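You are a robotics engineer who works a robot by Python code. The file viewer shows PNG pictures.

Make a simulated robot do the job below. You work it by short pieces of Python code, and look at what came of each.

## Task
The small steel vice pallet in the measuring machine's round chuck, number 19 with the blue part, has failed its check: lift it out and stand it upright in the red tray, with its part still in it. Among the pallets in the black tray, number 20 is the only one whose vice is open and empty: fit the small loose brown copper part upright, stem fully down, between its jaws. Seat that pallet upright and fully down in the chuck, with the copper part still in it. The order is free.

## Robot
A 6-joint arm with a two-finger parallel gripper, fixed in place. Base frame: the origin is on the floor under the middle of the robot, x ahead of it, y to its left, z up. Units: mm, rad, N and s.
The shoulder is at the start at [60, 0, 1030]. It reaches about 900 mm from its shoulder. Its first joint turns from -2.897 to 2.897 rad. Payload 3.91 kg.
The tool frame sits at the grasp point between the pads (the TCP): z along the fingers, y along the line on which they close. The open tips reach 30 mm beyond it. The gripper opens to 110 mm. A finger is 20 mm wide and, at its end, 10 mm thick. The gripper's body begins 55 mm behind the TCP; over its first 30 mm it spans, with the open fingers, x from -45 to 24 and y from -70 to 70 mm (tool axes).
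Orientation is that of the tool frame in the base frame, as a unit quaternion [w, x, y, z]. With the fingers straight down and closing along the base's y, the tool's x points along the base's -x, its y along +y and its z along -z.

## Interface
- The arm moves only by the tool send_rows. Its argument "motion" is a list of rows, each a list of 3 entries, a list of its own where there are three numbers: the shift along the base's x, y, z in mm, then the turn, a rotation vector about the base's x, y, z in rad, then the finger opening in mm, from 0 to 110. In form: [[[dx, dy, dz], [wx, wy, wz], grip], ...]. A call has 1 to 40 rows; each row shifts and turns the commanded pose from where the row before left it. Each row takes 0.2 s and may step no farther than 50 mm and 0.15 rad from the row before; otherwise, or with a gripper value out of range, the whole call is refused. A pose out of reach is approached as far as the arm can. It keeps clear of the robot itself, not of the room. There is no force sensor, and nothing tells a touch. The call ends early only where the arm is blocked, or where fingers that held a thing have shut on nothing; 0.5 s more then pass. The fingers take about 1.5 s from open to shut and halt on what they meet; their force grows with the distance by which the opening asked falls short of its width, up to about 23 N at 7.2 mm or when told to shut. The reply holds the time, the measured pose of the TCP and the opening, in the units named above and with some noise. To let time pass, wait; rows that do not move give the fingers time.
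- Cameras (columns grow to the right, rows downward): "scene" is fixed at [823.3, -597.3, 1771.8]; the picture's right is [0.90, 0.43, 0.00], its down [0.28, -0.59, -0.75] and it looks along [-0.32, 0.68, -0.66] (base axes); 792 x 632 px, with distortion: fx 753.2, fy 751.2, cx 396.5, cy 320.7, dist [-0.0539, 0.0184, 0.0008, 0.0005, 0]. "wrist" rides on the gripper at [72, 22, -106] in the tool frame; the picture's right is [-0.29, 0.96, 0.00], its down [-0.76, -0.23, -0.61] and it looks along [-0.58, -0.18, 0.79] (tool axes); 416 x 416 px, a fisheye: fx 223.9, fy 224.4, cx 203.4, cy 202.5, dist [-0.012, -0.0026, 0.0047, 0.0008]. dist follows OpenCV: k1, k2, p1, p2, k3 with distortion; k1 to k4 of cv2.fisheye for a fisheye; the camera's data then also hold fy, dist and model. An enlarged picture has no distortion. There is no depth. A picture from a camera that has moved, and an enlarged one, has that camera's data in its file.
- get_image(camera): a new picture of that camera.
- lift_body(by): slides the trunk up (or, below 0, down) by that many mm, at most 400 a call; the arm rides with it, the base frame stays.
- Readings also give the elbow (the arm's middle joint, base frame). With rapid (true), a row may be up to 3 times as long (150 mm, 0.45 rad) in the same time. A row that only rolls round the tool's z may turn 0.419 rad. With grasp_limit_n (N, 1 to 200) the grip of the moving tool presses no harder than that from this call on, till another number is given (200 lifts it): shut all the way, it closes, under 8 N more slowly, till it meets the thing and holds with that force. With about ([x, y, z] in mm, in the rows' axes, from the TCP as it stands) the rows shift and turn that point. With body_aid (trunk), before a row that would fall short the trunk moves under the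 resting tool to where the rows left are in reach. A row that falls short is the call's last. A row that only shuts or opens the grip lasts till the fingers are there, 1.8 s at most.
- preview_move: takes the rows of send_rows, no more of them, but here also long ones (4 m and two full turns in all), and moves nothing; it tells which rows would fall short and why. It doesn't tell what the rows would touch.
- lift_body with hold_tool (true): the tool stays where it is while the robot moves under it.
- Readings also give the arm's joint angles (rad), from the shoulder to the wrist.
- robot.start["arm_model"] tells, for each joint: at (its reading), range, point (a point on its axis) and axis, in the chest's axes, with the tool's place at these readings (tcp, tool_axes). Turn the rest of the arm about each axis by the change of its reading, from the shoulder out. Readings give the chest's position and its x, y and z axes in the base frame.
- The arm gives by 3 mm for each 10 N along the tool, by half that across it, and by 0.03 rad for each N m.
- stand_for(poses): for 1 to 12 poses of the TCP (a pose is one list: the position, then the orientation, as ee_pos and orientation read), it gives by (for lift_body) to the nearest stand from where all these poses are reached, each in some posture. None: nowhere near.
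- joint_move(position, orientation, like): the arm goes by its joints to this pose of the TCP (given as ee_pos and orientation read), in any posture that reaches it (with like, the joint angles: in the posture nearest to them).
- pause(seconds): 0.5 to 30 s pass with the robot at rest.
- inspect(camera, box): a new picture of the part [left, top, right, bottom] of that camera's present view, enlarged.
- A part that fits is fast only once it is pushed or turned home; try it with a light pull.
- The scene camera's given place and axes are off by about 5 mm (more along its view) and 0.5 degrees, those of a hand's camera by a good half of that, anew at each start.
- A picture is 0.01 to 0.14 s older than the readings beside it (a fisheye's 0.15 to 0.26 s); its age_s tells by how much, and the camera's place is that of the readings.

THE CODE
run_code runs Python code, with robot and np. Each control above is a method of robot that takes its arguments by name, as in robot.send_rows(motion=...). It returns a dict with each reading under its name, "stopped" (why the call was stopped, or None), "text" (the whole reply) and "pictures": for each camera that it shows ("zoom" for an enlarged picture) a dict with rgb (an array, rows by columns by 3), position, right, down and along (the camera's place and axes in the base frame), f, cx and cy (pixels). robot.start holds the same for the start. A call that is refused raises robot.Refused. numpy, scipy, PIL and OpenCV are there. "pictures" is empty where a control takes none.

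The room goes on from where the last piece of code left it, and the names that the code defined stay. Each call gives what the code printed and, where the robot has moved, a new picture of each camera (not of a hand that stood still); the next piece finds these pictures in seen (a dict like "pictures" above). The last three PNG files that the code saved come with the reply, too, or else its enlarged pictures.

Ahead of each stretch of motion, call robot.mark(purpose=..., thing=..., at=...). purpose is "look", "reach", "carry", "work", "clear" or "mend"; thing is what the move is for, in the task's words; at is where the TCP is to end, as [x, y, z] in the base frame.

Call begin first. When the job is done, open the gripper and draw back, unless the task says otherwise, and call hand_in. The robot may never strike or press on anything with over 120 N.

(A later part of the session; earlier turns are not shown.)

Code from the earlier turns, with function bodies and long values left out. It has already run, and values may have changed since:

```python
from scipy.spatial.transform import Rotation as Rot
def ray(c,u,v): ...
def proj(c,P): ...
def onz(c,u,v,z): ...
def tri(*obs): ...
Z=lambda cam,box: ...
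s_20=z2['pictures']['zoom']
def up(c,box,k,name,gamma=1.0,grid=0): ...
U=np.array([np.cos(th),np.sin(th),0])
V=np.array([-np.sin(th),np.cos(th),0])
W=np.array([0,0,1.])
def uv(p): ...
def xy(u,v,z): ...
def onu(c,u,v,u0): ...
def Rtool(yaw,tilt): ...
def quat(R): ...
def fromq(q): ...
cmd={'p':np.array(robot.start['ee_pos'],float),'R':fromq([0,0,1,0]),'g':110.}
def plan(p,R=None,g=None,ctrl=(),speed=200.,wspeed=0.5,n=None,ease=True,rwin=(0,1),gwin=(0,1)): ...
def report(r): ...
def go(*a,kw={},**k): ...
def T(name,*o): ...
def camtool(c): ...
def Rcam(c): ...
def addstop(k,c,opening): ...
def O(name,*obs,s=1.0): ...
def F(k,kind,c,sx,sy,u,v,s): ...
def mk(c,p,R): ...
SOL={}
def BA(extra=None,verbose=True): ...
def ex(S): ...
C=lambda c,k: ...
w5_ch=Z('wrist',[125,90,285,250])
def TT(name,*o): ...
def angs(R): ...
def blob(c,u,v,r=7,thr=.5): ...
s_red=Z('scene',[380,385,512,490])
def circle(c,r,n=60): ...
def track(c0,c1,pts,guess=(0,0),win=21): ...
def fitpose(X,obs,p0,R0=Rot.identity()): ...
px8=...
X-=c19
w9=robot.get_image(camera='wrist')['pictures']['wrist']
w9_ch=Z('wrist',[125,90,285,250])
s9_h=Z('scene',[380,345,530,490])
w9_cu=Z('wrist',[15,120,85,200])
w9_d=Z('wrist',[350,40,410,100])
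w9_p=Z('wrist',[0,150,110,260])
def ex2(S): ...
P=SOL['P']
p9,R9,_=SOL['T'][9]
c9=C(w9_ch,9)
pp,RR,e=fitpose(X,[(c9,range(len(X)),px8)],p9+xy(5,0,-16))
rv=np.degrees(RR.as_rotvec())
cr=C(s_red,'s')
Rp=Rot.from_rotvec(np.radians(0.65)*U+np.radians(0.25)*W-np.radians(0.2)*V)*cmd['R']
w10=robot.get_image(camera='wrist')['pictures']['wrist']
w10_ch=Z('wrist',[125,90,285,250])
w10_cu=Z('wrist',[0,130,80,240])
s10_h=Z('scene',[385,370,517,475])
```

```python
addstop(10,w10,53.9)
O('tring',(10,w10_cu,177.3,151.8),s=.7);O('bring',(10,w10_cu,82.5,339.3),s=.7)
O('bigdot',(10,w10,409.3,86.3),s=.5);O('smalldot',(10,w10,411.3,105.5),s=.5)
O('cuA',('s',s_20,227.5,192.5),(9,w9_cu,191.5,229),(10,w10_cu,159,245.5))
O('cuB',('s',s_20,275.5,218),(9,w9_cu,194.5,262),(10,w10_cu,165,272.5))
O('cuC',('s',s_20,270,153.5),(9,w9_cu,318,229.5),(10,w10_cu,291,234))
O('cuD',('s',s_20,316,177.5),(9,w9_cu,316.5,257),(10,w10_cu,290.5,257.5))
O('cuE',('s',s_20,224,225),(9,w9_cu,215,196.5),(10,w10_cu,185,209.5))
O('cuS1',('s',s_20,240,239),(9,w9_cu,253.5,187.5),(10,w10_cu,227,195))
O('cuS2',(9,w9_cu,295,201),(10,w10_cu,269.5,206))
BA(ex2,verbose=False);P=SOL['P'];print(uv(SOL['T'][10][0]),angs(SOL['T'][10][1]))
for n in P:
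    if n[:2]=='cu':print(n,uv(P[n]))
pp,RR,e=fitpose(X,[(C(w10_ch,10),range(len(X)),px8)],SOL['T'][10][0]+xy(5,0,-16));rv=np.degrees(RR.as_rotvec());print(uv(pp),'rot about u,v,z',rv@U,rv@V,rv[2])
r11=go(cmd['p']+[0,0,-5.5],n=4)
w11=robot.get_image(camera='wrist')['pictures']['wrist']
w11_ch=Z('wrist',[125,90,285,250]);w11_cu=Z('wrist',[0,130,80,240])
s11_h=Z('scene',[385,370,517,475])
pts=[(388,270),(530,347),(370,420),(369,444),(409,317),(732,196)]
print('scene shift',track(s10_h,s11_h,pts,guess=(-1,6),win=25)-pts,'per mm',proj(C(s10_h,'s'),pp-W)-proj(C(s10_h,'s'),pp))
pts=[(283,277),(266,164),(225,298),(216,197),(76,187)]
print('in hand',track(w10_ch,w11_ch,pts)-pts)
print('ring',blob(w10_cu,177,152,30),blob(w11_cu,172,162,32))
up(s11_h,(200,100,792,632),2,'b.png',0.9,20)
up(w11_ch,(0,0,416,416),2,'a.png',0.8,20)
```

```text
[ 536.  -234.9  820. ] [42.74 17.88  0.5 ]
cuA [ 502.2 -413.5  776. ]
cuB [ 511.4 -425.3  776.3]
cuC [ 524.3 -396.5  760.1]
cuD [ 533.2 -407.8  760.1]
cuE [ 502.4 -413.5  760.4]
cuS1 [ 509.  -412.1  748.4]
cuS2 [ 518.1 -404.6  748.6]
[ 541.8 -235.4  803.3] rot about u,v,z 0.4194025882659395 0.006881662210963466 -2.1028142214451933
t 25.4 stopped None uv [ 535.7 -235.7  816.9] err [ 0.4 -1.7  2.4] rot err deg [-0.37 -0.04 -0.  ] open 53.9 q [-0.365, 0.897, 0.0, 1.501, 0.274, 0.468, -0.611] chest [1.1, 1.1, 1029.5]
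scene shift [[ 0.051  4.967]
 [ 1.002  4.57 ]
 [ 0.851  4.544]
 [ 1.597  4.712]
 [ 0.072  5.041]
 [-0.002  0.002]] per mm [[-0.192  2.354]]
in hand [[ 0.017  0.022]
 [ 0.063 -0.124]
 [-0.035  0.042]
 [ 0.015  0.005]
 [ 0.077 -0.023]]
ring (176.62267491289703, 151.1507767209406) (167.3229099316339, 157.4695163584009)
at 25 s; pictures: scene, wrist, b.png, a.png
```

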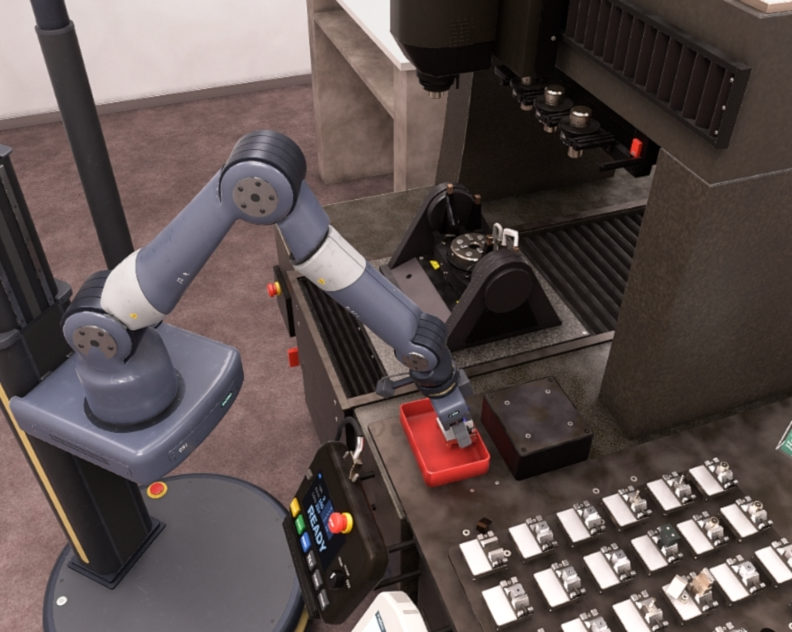

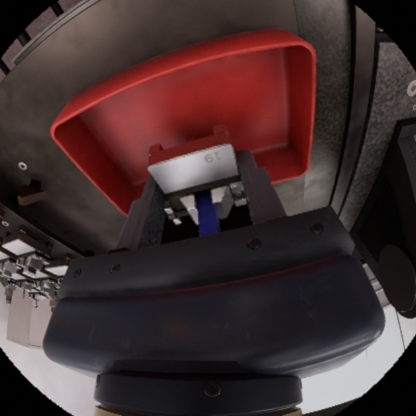

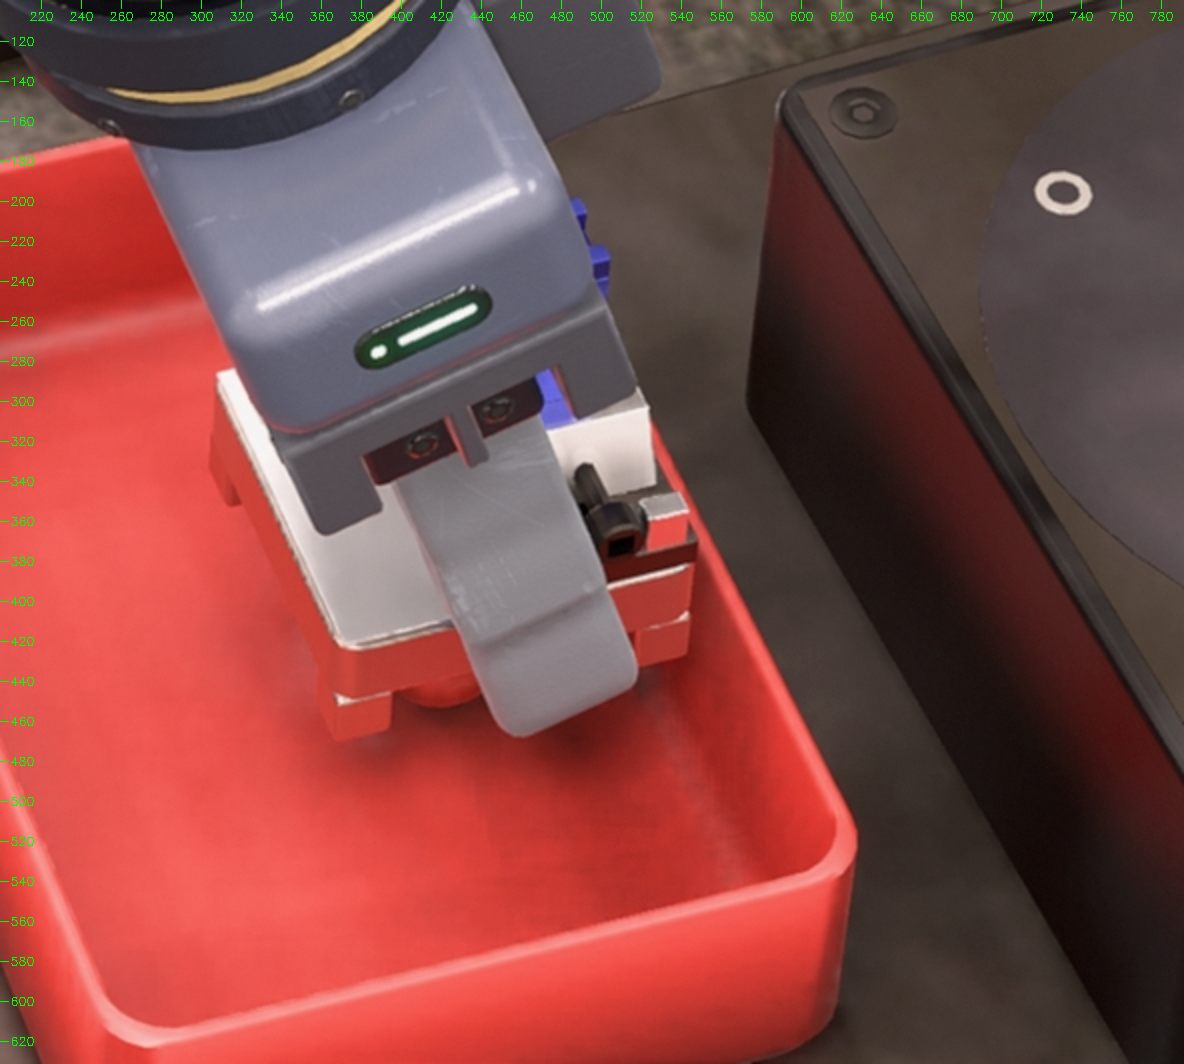

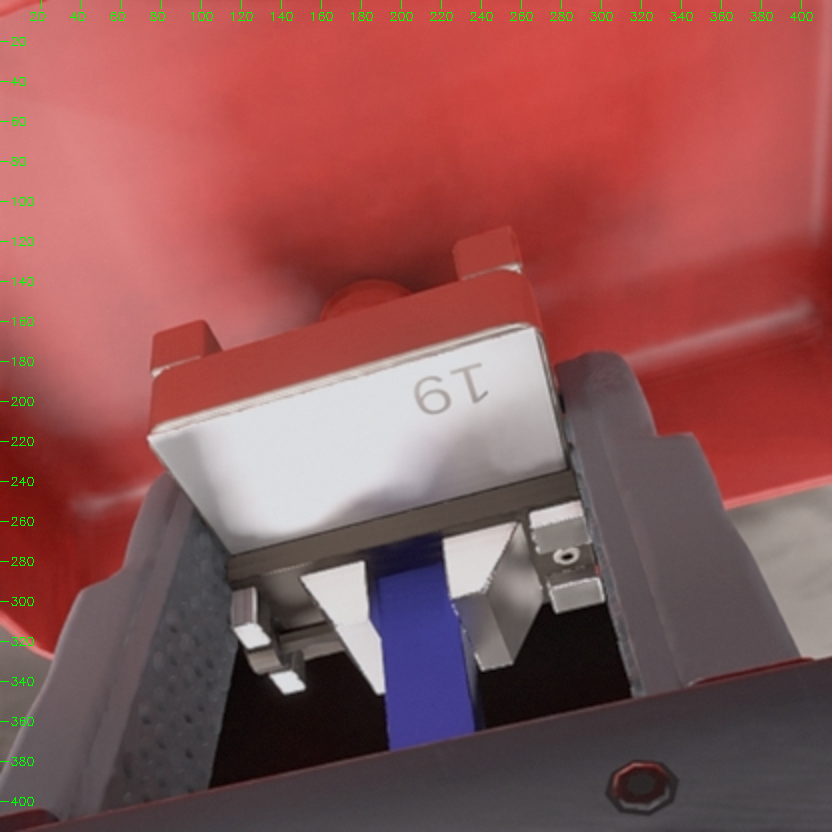

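```python
robot.mark(purpose='clear',thing='vice pallet 19 with the blue part',at=[float(x) for x in cmd['p']+[0,0,1.8]])
rows=[[[0,0,.9],[0,0,0],0.],[[0,0,.9],[0,0,0],0.]]+[[[0,0,0],[0,0,0],g] for g in (46.,49.5,53.,56.5,60.,64.,68.)]
r12=robot.send_rows(motion=rows);cmd['p']=cmd['p']+[0,0,1.8];cmd['g']=68.;report(r12)
w12=robot.get_image(camera='wrist')['pictures']['wrist']
w12_ch=Z('wrist',[125,90,285,250])
s12_h=Z('scene',[385,370,517,475])
pts=[(388,275),(531,352),(371,425),(371,449),(499,230)]
print('scene shift',track(s11_h,s12_h,pts,win=21)-pts)
up(s12_h,(200,100,792,632),2,'b.png',0.9,20)
up(w12_ch,(0,0,416,416),2,'a.png',0.8,20)
```

```text
t 27.7 stopped None uv [ 536.1 -236.2  816.2] err [ 1.  -1.8 -0.1] rot err deg [-0.12  0.32 -0.08] open 67.4 q [-0.361, 0.897, 0.0, 1.499, 0.283, 0.473, -0.62] chest [1.1, 1.0, 1029.4]
scene shift [[-1.696  5.362]
 [-1.091 -0.64 ]
 [-1.479 -1.03 ]
 [-2.02  -0.903]
 [-2.598 -0.767]]
at 28 s; pictures: scene, wrist, b.png, a.png
```

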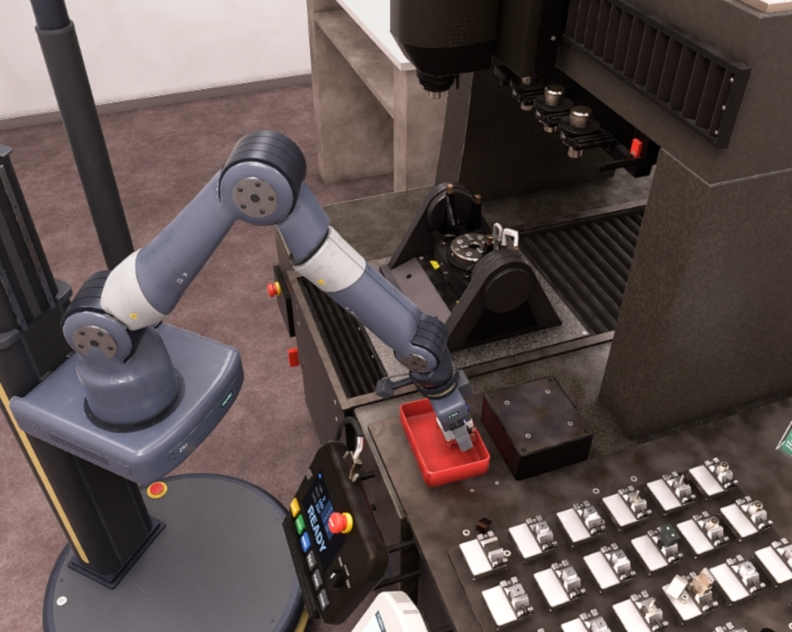

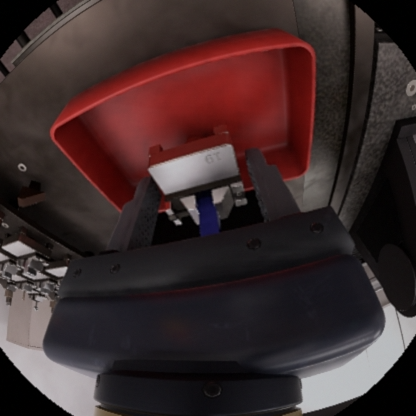

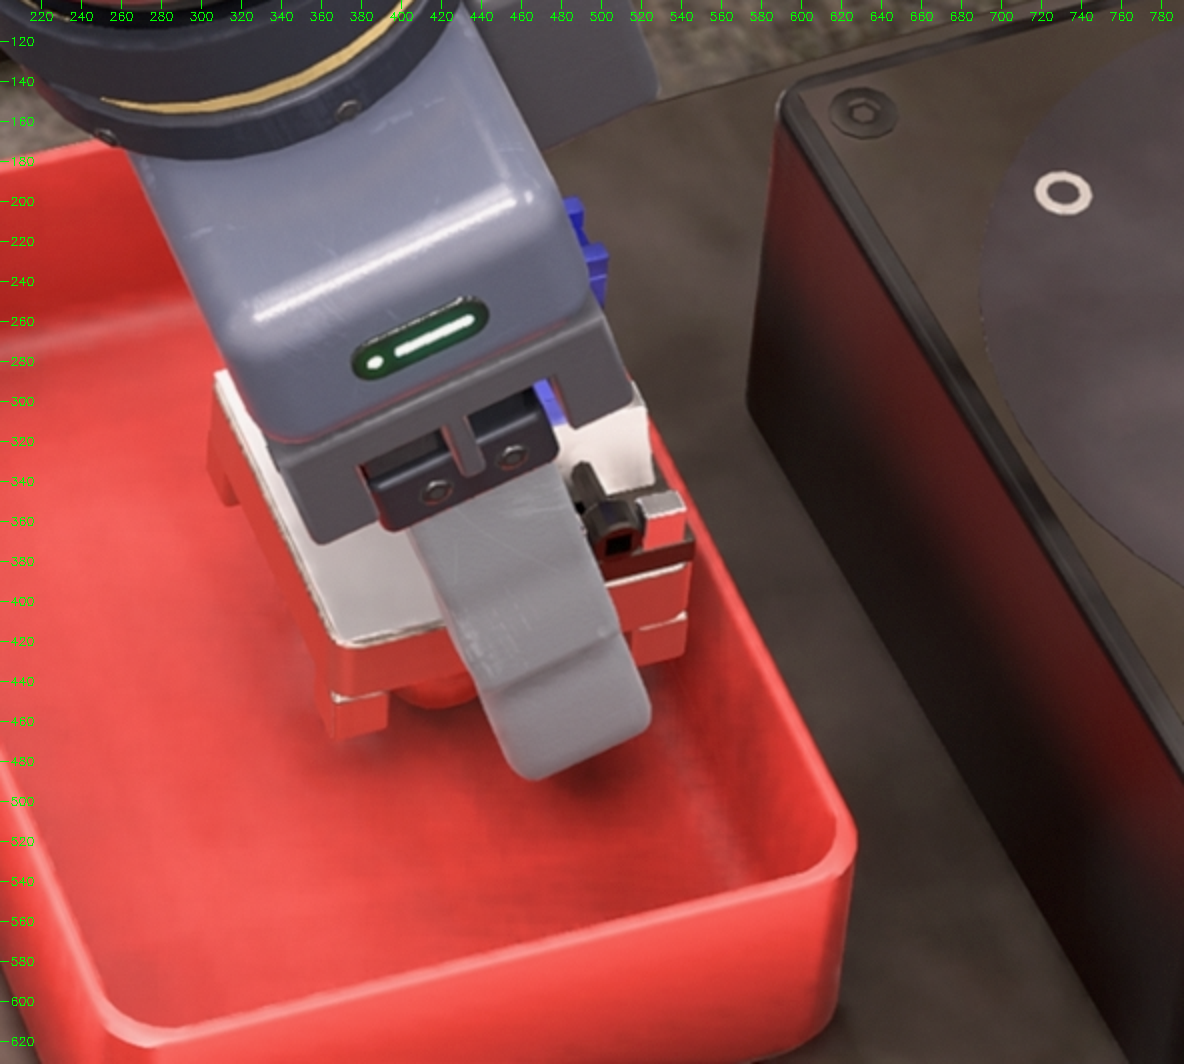

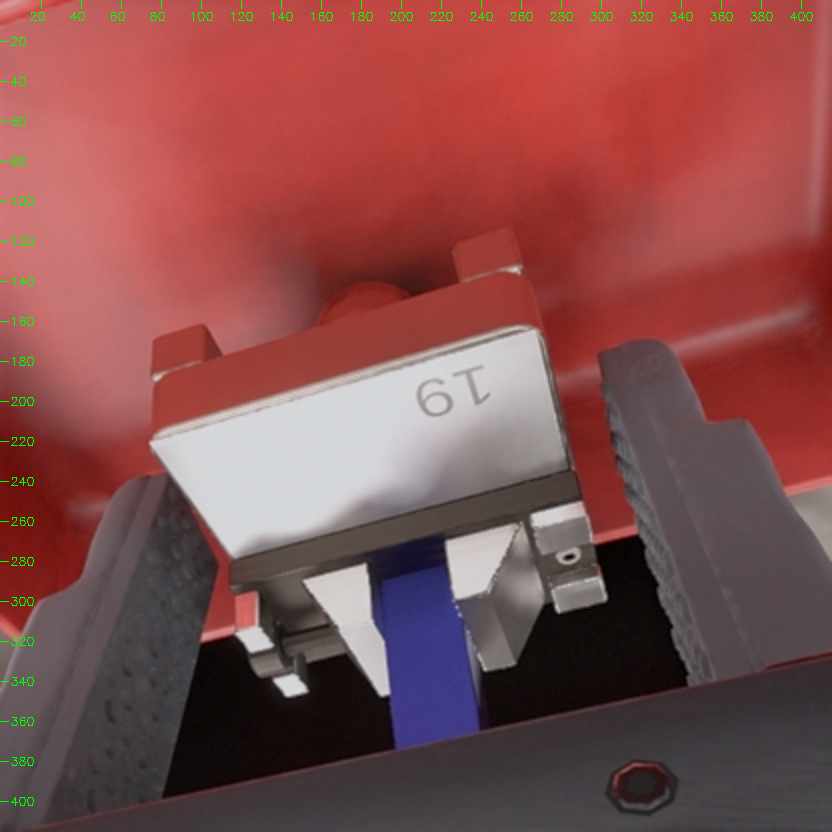

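```python
cs=C(s_20,'s')
TT('fixed jaw top outer +u',('s',s_20,338,266),(9,w9_p,61,199.5))
TT('fixed jaw top inner +u',('s',s_20,346,281.5),(9,w9_p,54,204))
TT('mov jaw top inner +u',('s',s_20,372.5,331.5),(9,w9_p,32,212))
TT('mov jaw top outer +u',('s',s_20,381,348),(9,w9_p,25,216))
TT('block +u far',('s',s_20,312.5,232),(9,w9_p,104,177))
TT('plate05 far +v',('s',s_20,503,188),(9,w9_p,238,226.5))
TT('plate05 far -v',('s',s_20,597,356),(9,w9_p,166,249))
print(uv(P['vring20']),uv(P['bring']),uv(P['tring']))
for z in (816,817,818):
    print(z,[uv(onz(cs,u,v,z)) for u,v in [(272.5,305.5),(346,281.5),(296.5,355.5),(372.5,331.5)]])
print([uv(onz(cs,u,v,801)) for u,v in [(131.5,309.5),(211.5,483.5),(314,450.5),(228,278)]])
print('tray edge',[uv(onz(cs,u,v,782)) for u,v in [(100,316),(330,244),(440,211),(66,358),(150,540)]])
up(s_20,(230,220,420,440),5,'a.png',0.7,10)
s_15=Z('scene',[640,560,760,632]);up(s_15,(0,0,792,632),1,'b.png',0.9,50)
w12_p=Z('wrist',[0,230,90,320]);up(w12_p,(0,0,416,416),2,'c.png',0.8,20)
```

```text
fixed jaw top outer +u [ 505.5 -467.3  817.1] [0.4, 0.4]
fixed jaw top inner +u [ 505.8 -472.3  817.5] [0.0, 0.0]
mov jaw top inner +u [ 506.  -487.3  816.9] [0.0, 0.0]
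mov jaw top outer +u [ 506.2 -492.4  817.1] [0.2, 0.2]
block +u far [ 507.  -451.3  809. ] [0.0, 0.0]
plate05 far +v [ 562.8 -451.9  801.8] [0.2, 0.2]
plate05 far -v [ 562.9 -504.7  801.4] [0.0, 0.0]
[ 495.4 -455.2  807.3] [ 521.9 -478.5  781.9] [ 490.  -406.1  748.6]
816 [array([ 485.6, -471.5,  816. ]), array([ 506.3, -471.4,  816. ]), array([ 485.3, -486.6,  816. ]), array([ 506.4, -486.8,  816. ])]
817 [array([ 485.3, -472.1,  817. ]), array([ 506., -472.,  817.]), array([ 485. , -487.2,  817. ]), array([ 506.1, -487.4,  817. ])]
818 [array([ 484.9, -472.6,  818. ]), array([ 505.6, -472.6,  818. ]), array([ 484.7, -487.7,  818. ]), array([ 505.7, -487.9,  818. ])]
[array([ 455.8, -452.1,  801. ]), array([ 455.2, -504.3,  801. ]), array([ 483.2, -504.5,  801. ]), array([ 483.2, -451.9,  801. ])]
tray edge [array([ 453. , -440.4,  782. ]), array([ 519.6, -440.8,  782. ]), array([ 551.9, -441.4,  782. ]), array([ 439.8, -448.9,  782. ]), array([ 439.9, -503.7,  782. ])]
at 28 s; pictures: a.png, b.png, c.png
```

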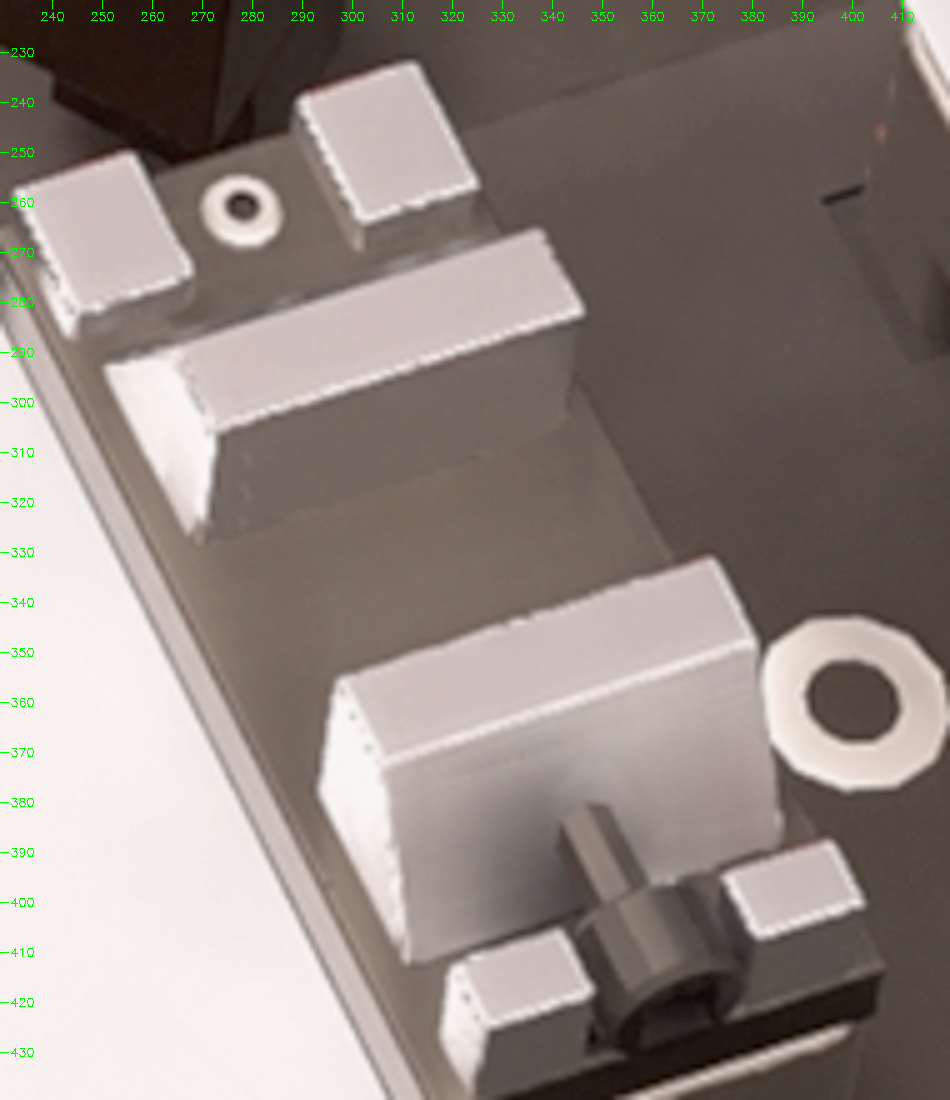

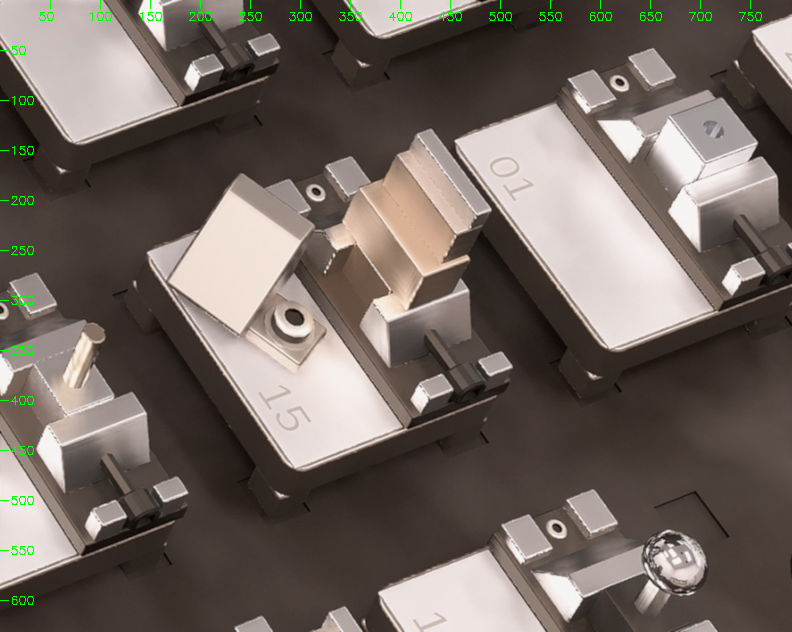

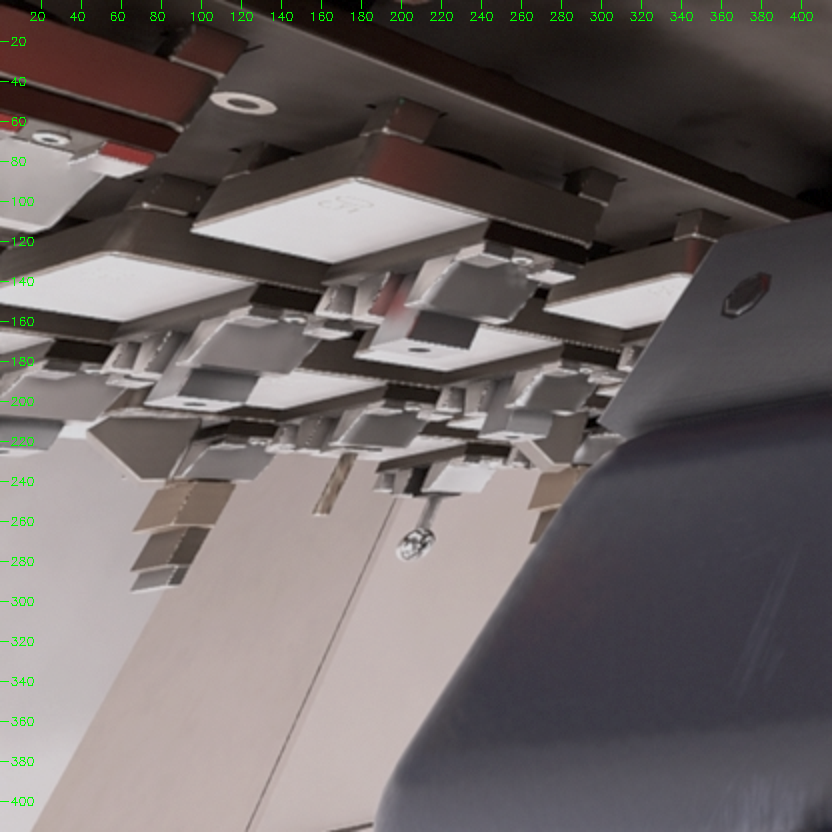

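```python
ct=lambda c: mk(c,SOL['mp'],SOL['mR'])
def onx(c,u,v,x):
    o,d=ray(c,u,v);return (o+d*(x-o[0])/d[0]).round(1)
print('finger',[onx(ct(w5_ch),u,v,10) for u,v in [(217,198),(240,192),(252,202),(262,237),(270,236),(287,290),(299,350),(223,367)]])
print('finger',[onx(ct(w5_ch),u,v,10) for u,v in [(159,215),(133,222),(122,270),(104,279),(73,390)]])
zt=P['cuS1'][2]
S3=onz(cs,297,230,zt);print('stem far right',uv(S3))
dd=(P['cuC']+P['cuD']-P['cuA']-P['cuB']);dd[2]=0;dd/=np.linalg.norm(dd);ee=np.array([dd[1],-dd[0],0])
e2=(P['cuB']+P['cuD']-P['cuA']-P['cuC']);print('yaw',np.degrees(np.arctan2(dd[1],dd[0])),np.degrees(np.arctan2(e2[1],e2[0]))+90)
for n,q in [(n,P[n]) for n in P if n[:2]=='cu']+[('S3',S3)]: print(n,np.round([(q-P['cuA'])@dd,(q-P['cuA'])@ee,q[2]-zt],1))
gc=P['cuA']+11*dd+7.4*ee;print(uv(gc))
rows,_,pts=plan([gc[0],gc[1],850],Rtool(82.8,0),24,ctrl=[xy(532,-234.3,905),xy(525,-234.3,935),xy(515,-412,930)],speed=150,rwin=(.28,.95),gwin=(.35,.8))
print(np.c_[[uv(p) for p in pts],[r[2] for r in rows],[np.linalg.norm(r[1]) for r in rows]]);print(robot.preview_move(motion=rows)['text'])
```

```text
finger [array([10. ,  9.2, 30. ]), array([10. , 16.4, 29.7]), array([10. , 19.4, 21.4]), array([10. , 20.3,  1.3]), array([10. , 22.3,  0.8]), array([ 10. ,  23.5, -22.6]), array([ 10. ,  23.2, -41.1]), array([ 10. ,   8.7, -41.3])]
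finger [array([10. , -9.3, 29.3]), array([ 10. , -17.8,  29.4]), array([ 10. , -17.9,   2.8]), array([ 10. , -22.7,   0.6]), array([ 10. , -22.9, -38.7])]
stem far right [ 525.1 -414.7  748.4]
yaw 83.2008917752872 83.13602281194196
cuA [ 0.   0.  27.6]
cuB [-0.1 14.9 27.9]
cuC [27.9  0.3 11.7]
cuD [27.9 14.7 11.7]
cuE [ 0.2  0.1 12. ]
cuS1 [6.2 3.  0. ]
cuS2 [18.   2.8  0.3]
S3 [17.2 15.1  0. ]
[ 515.4 -412.5  776. ]
[[ 536.2   -234.3    824.3     68.       0.   ]
 [ 535.1   -234.6    841.6     68.       0.   ]
 [ 533.3   -236.9    864.4     68.       0.   ]
 [ 530.9   -244.2    885.9     68.       0.   ]
 [ 528.1   -259.6    902.5     68.       0.064]
 [ 525.4   -280.5    911.6     61.348    0.093]
 [ 523.1   -303.1    914.8     53.333    0.093]
 [ 521.1   -326.     914.      45.319    0.093]
 [ 519.3   -348.5    909.8     37.304    0.093]
 [ 517.8   -370.1    902.2     29.29     0.093]
 [ 516.6   -389.9    890.7     24.       0.093]
 [ 515.7   -405.6    874.      24.       0.093]
 [ 515.4   -411.8    858.      24.       0.046]
 [ 515.4   -412.5    850.      24.       0.   ]]
every row is in reach
at 28 s; pictures: scene, wrist
```

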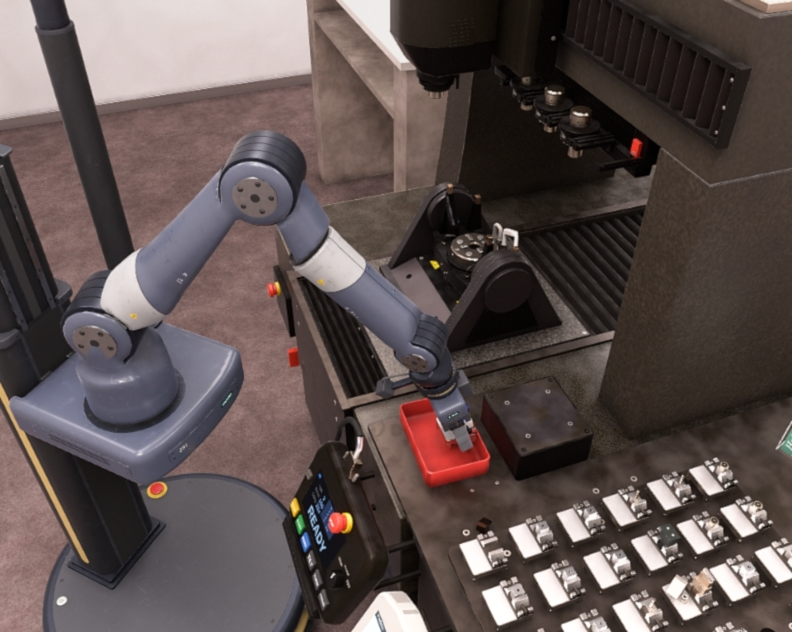

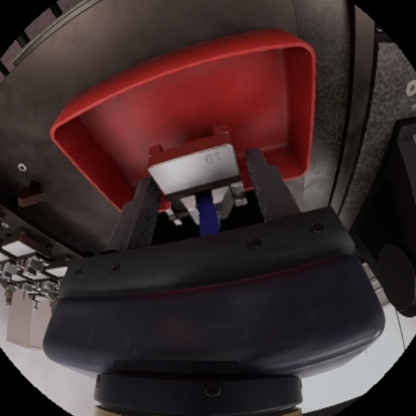

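```python
Rc=Rtool(83.2,10);zc=Rc.as_matrix()[:,2]
tip=P['cuA']+12*dd+7.45*ee;tip[2]=zt+15.5
tcp_c=tip-30.3*zc;print(uv(tcp_c))
rows,new,pts=plan(tcp_c+[0,0,36],Rc,24,ctrl=[xy(532,-234.3,905),xy(525,-234.3,935),tcp_c+[0,0,135]],speed=140,rwin=(.27,.9),gwin=(.33,.8))
robot.mark(purpose='reach',thing='small loose brown copper part',at=[float(x) for x in tcp_c])
r13=robot.send_rows(motion=rows);cmd.update(new);report(r13)
w13=robot.get_image(camera='wrist')['pictures']['wrist']
w13_ch=Z('wrist',[135,80,255,200]);w13_w=Z('wrist',[40,20,280,260])
s13_h=Z('scene',[420,470,552,575])
up(w13_ch,(0,0,416,416),3,'a.png',0.6,20)
up(w13_w,(0,0,416,416),3,'b.png',0.7,20)
up(s13_h,(0,0,792,632),1,'c.png',0.7,40)
```

```text
[ 512.1 -415.2  793.7]
t 31.5 stopped None uv [ 511.6 -417.3  830.8] err [ 1.1 -1.8  1.1] rot err deg [ 0.07 -0.19 -0.38] open 23.8 q [-0.052, 1.103, 0.0, 0.969, 0.201, 1.045, -1.492] chest [1.5, 0.7, 1029.4]
at 32 s; pictures: scene, wrist, a.png, b.png, c.png
```

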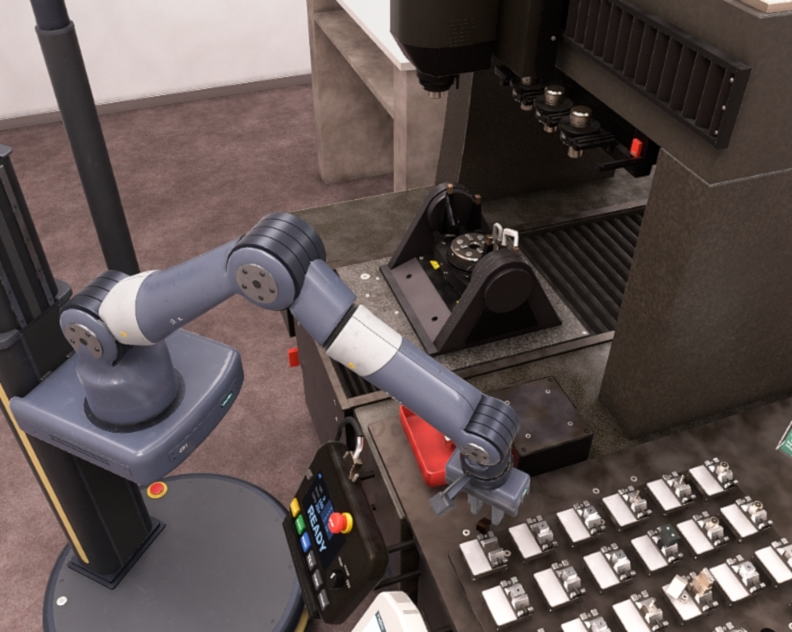

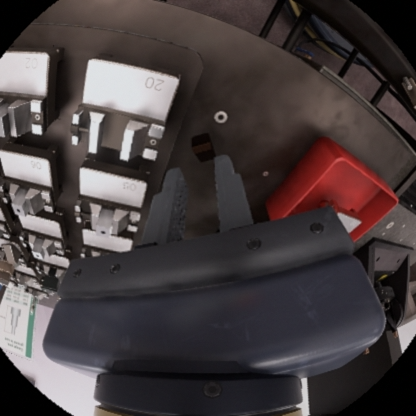

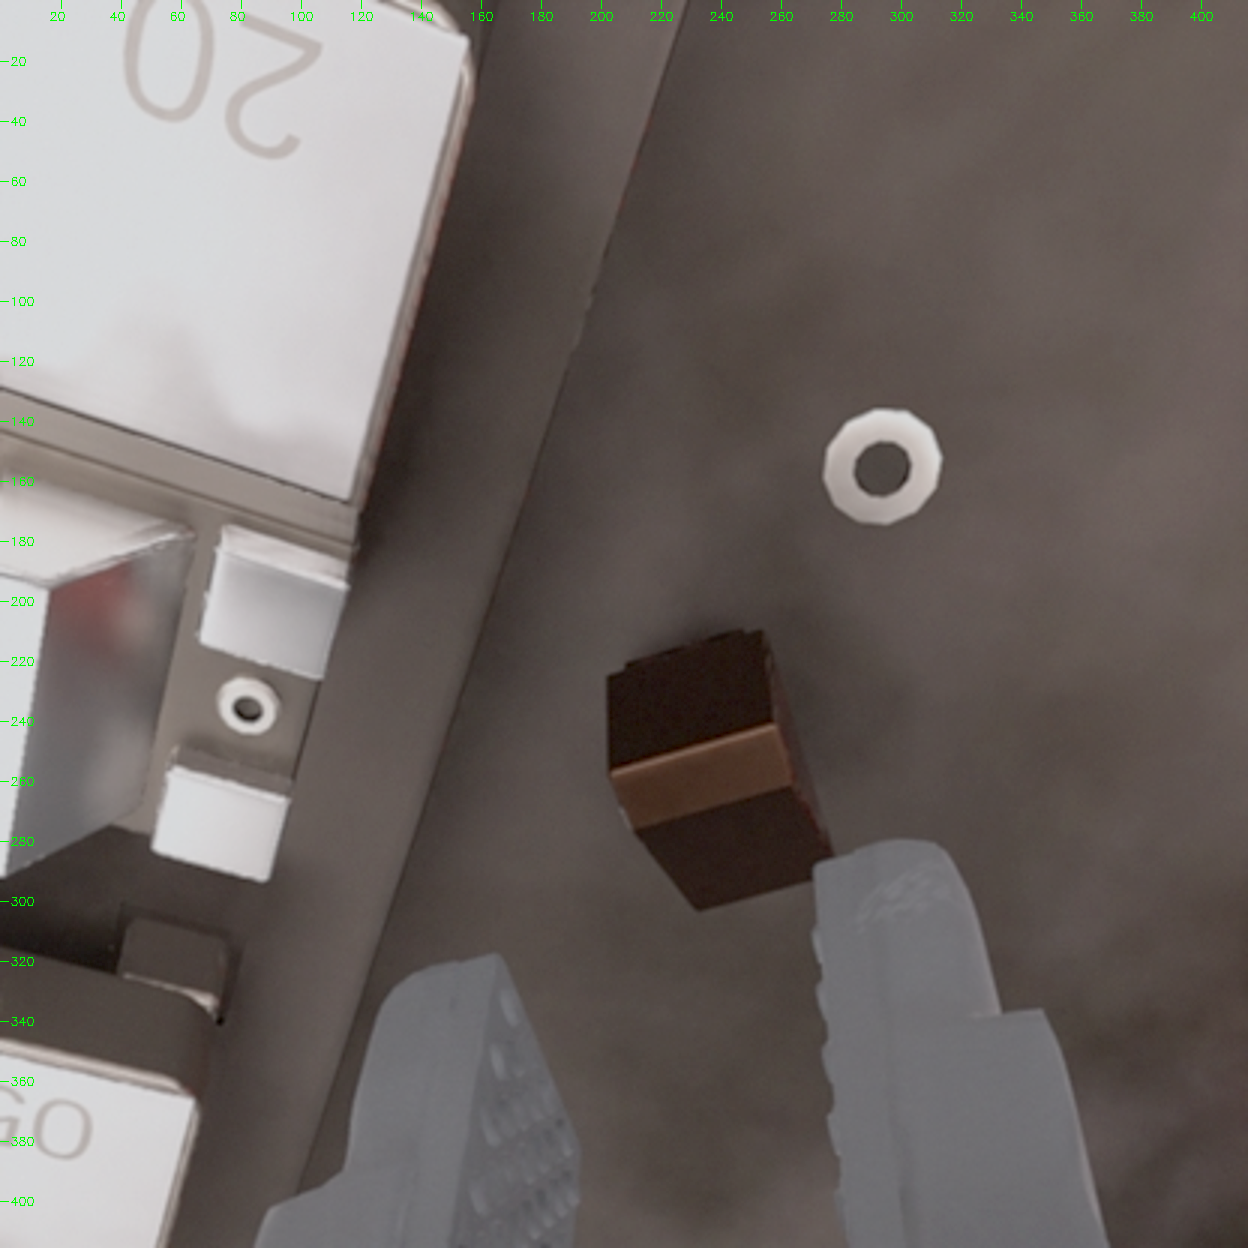

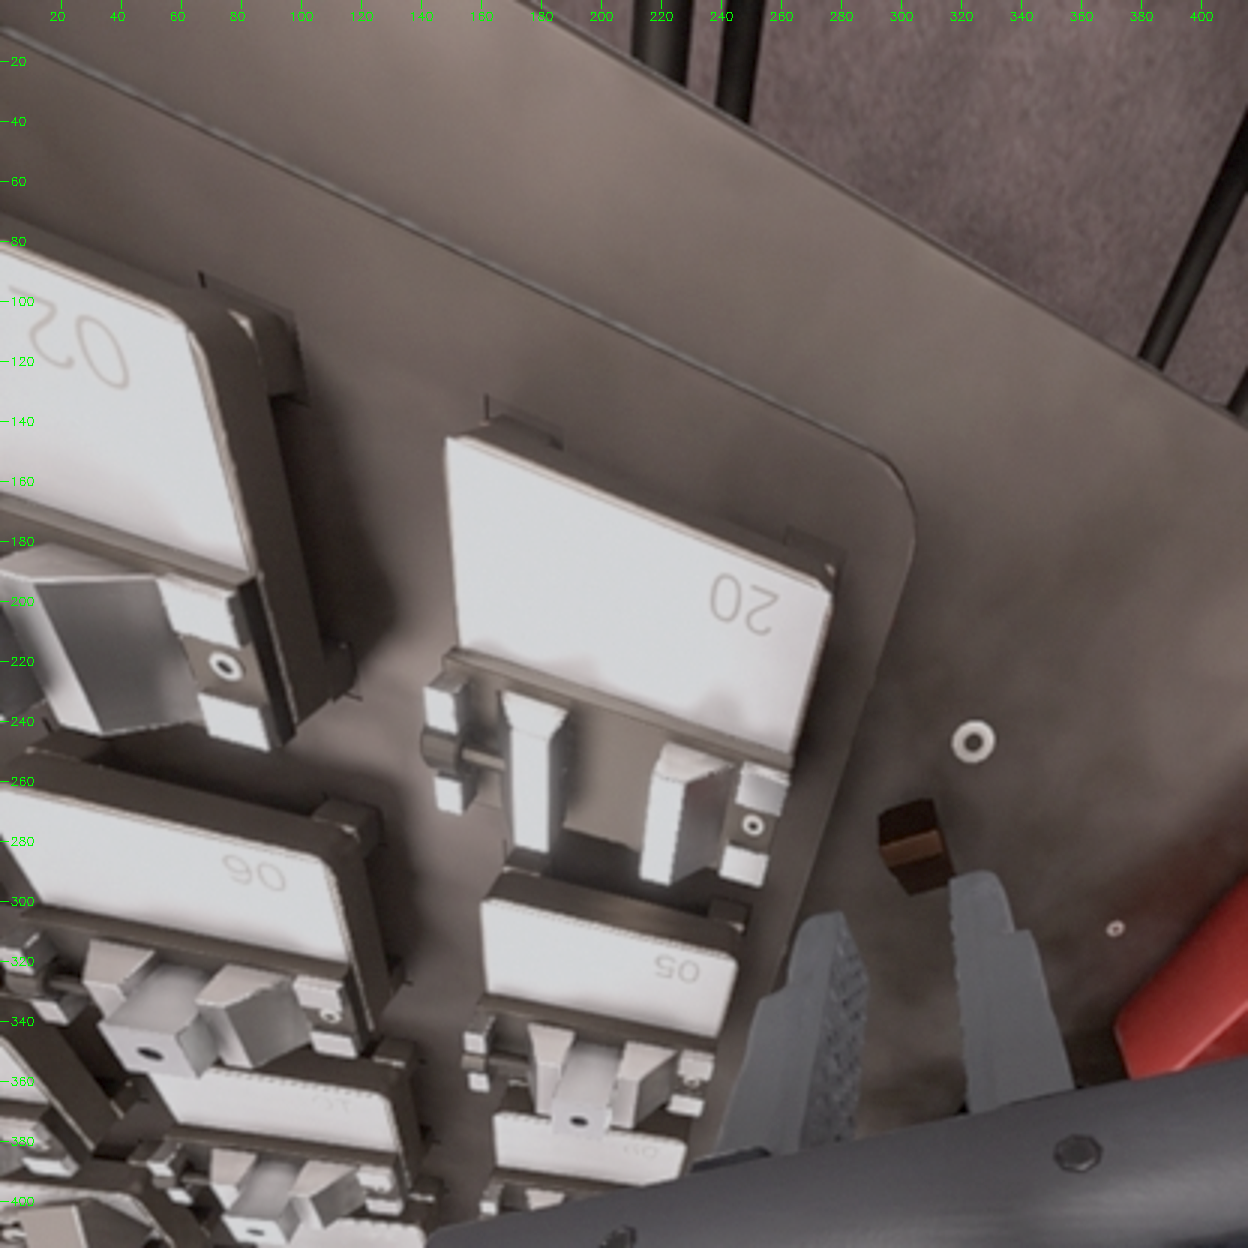

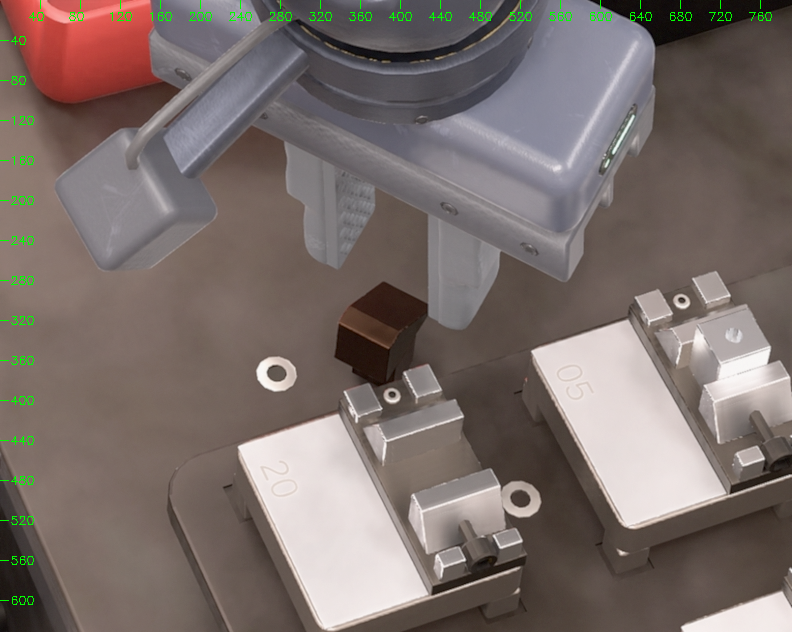

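```python
w13_v=Z('wrist',[65,85,165,185]);up(w13_v,(0,0,416,416),3,'a.png',0.9,20)
addstop(13,w13,23.8)
O('tring',(13,w13_ch,294,155.6),s=.7);O('vring20',(13,w13_ch,82.7,235),s=.7);O('vring05',(13,w13_w,231.3,360),s=.7)
O('cuA',(13,w13_ch,258.5,240.5));O('cuB',(13,w13_ch,203.5,256.5));O('cuD',(13,w13_ch,232.5,303.5));O('cuE',(13,w13_ch,254,210))
O('sring',(13,w13_w,371.7,309.3),('s',s9_h,578.5,600),s=.7)
O('vring02',(13,w13_w,75.3,222),('s',s_20,*blob(s_20,413,528,12)),s=.7)
O('vring06',(13,w13_w,110,337.5),('s',s_20,*blob(s_20,703,430,12)),s=.7)
O('tPf',(13,w13_ch,117,167),('s',s_20,228,278));O('tPn',(13,w13_ch,156,12),('s',s_20,131.5,309.5))
O('tMf',(13,w13_w,153,215.5),('s',s_20,313,450.5));O('tMn',(13,w13_w,148.5,145),('s',s_20,211.5,483.5))
F(13,'w',w13_ch,1,1,271,288,2);F(13,'w',w13_ch,1,-1,166,317.5,2);F(13,'s',s13_h,1,1,336,269,2)
def ex3(S):
    P=S['P'];return ex2(S)+[(P['vring20'][2]-P[n][2])/.3 for n in('vring02','vring06')]+[(P['tring'][2]-P['sring'][2])/.4]+[(P['tPf'][2]-P[n][2])/.2 for n in('tPn','tMf','tMn')]
BA(ex3);P=SOL['P'];print(angs(SOL['T'][13][1]))
for n in P:
    if n[:2] in('cu','vr','tP','tM','tr','sr'):print(n,uv(P[n]))
zt=P['tring'][2]-.2
dd=(P['cuC']+P['cuD']-P['cuA']-P['cuB']);dd[2]=0;dd/=np.linalg.norm(dd);ee=np.array([dd[1],-dd[0],0]);print('yaw',np.degrees(np.arctan2(dd[1],dd[0])))
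de=lambda q:np.round([(q-P['cuA'])@dd,(q-P['cuA'])@ee,q[2]-zt],1)
c13=C(w13_ch,13)
print([de(P[n]) for n in('cuA','cuB','cuC','cuD','cuE')],'stem',de(onz(c13,208.5,220.5,zt)),de(onz(c13,248,209.5,zt)),de(onz(C(w10_cu,10),227,195,zt)),de(onz(C(w10_cu,10),269.5,206,zt)),de(onz(C(s_20,'s'),297,230,zt)))
```

```text
cost 175.17555253242364 mount [ 4.27   3.067 -2.977 -2.548  3.342  1.159] scene [-4.561  7.616 -5.861  2.261 -0.81   3.168] finger [-0.111  0.684  0.178]
stop 0 [ 410.5  134.4 1157.8] [-0.276 -0.381 -0.225 -1.042  0.015  1.431 -0.083]
stop 1 [ 643.4  124.3 1036.1] [-0.132  0.366 -0.043  0.869 -0.078 -0.119  0.081]
stop 2 [703.5 120.4 969.3] [-0.296  0.112 -0.189  0.073  0.938  0.619  0.026]
stop 3 [716.9 124.8 927.5] [-0.361  0.123  0.637 -0.221 -0.041  0.176 -0.049]
stop 5 [718.5 124.6 970.3] [-0.226  0.187 -1.126  0.216  0.101 -0.623 -0.   ]
stop 6 [727.  125.3 921.3] [-0.182 -0.106  0.652 -0.423  0.1    0.022  0.   ]
stop 8 [722.6 126.  968. ] [ 1.809  0.066  0.82  -0.215 -0.277  0.021  0.   ]
stop 9 [ 534.6 -235.9  867. ] [ 0.146  0.509 -0.73  -0.125 -0.112  0.98  -0.   ]
stop 10 [ 536.2 -234.5  820.4] [-0.529 -0.094  1.213  0.383  0.959 -0.533 -0.   ]
stop 13 [ 511.8 -418.3  829.9] [ 0.785 -1.338 -0.636  0.109 -0.392 -1.735  0.213]
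  big sring 13 [-31.731  42.35 ]
[82.7  10.15 -0.22]
cuA [ 501.9 -412.2  777. ]
cuB [ 510.9 -423.8  777.3]
cuC [ 523.9 -395.2  761.2]
cuD [ 532.8 -406.6  761.2]
cuE [ 502.1 -412.1  761.5]
cuS1 [ 508.6 -410.7  749.5]
cuS2 [ 517.7 -403.3  749.7]
sring [ 575.8 -334.4  749.5]
tMf [ 482.5 -503.3  802.5]
tMn [ 454.9 -503.   802.5]
tPf [ 482.6 -450.8  802.5]
tPn [ 455.3 -451.   802.5]
tring [ 489.7 -404.8  749.7]
vring02 [ 494.6 -533.5  808.3]
vring05 [ 574.8 -453.7  808.3]
vring06 [ 574.8 -533.8  808.4]
vring19 [742.8 148.  914.5]
vring20 [ 495.1 -453.9  808.3]
yaw 82.91023676801522
[array([ 0. ,  0. , 27.6]), array([-0. , 14.7, 27.8]), array([27.7,  0.2, 11.7]), array([27.8, 14.6, 11.7]), array([ 0.2,  0.1, 12. ])] stem [ 6.1 14.7  0. ] [6.4 2.9 0. ] [6.2 3.  0. ] [17.9  3.1  0. ] [17.2 14.9  0. ]
at 32 s; pictures: a.png
```

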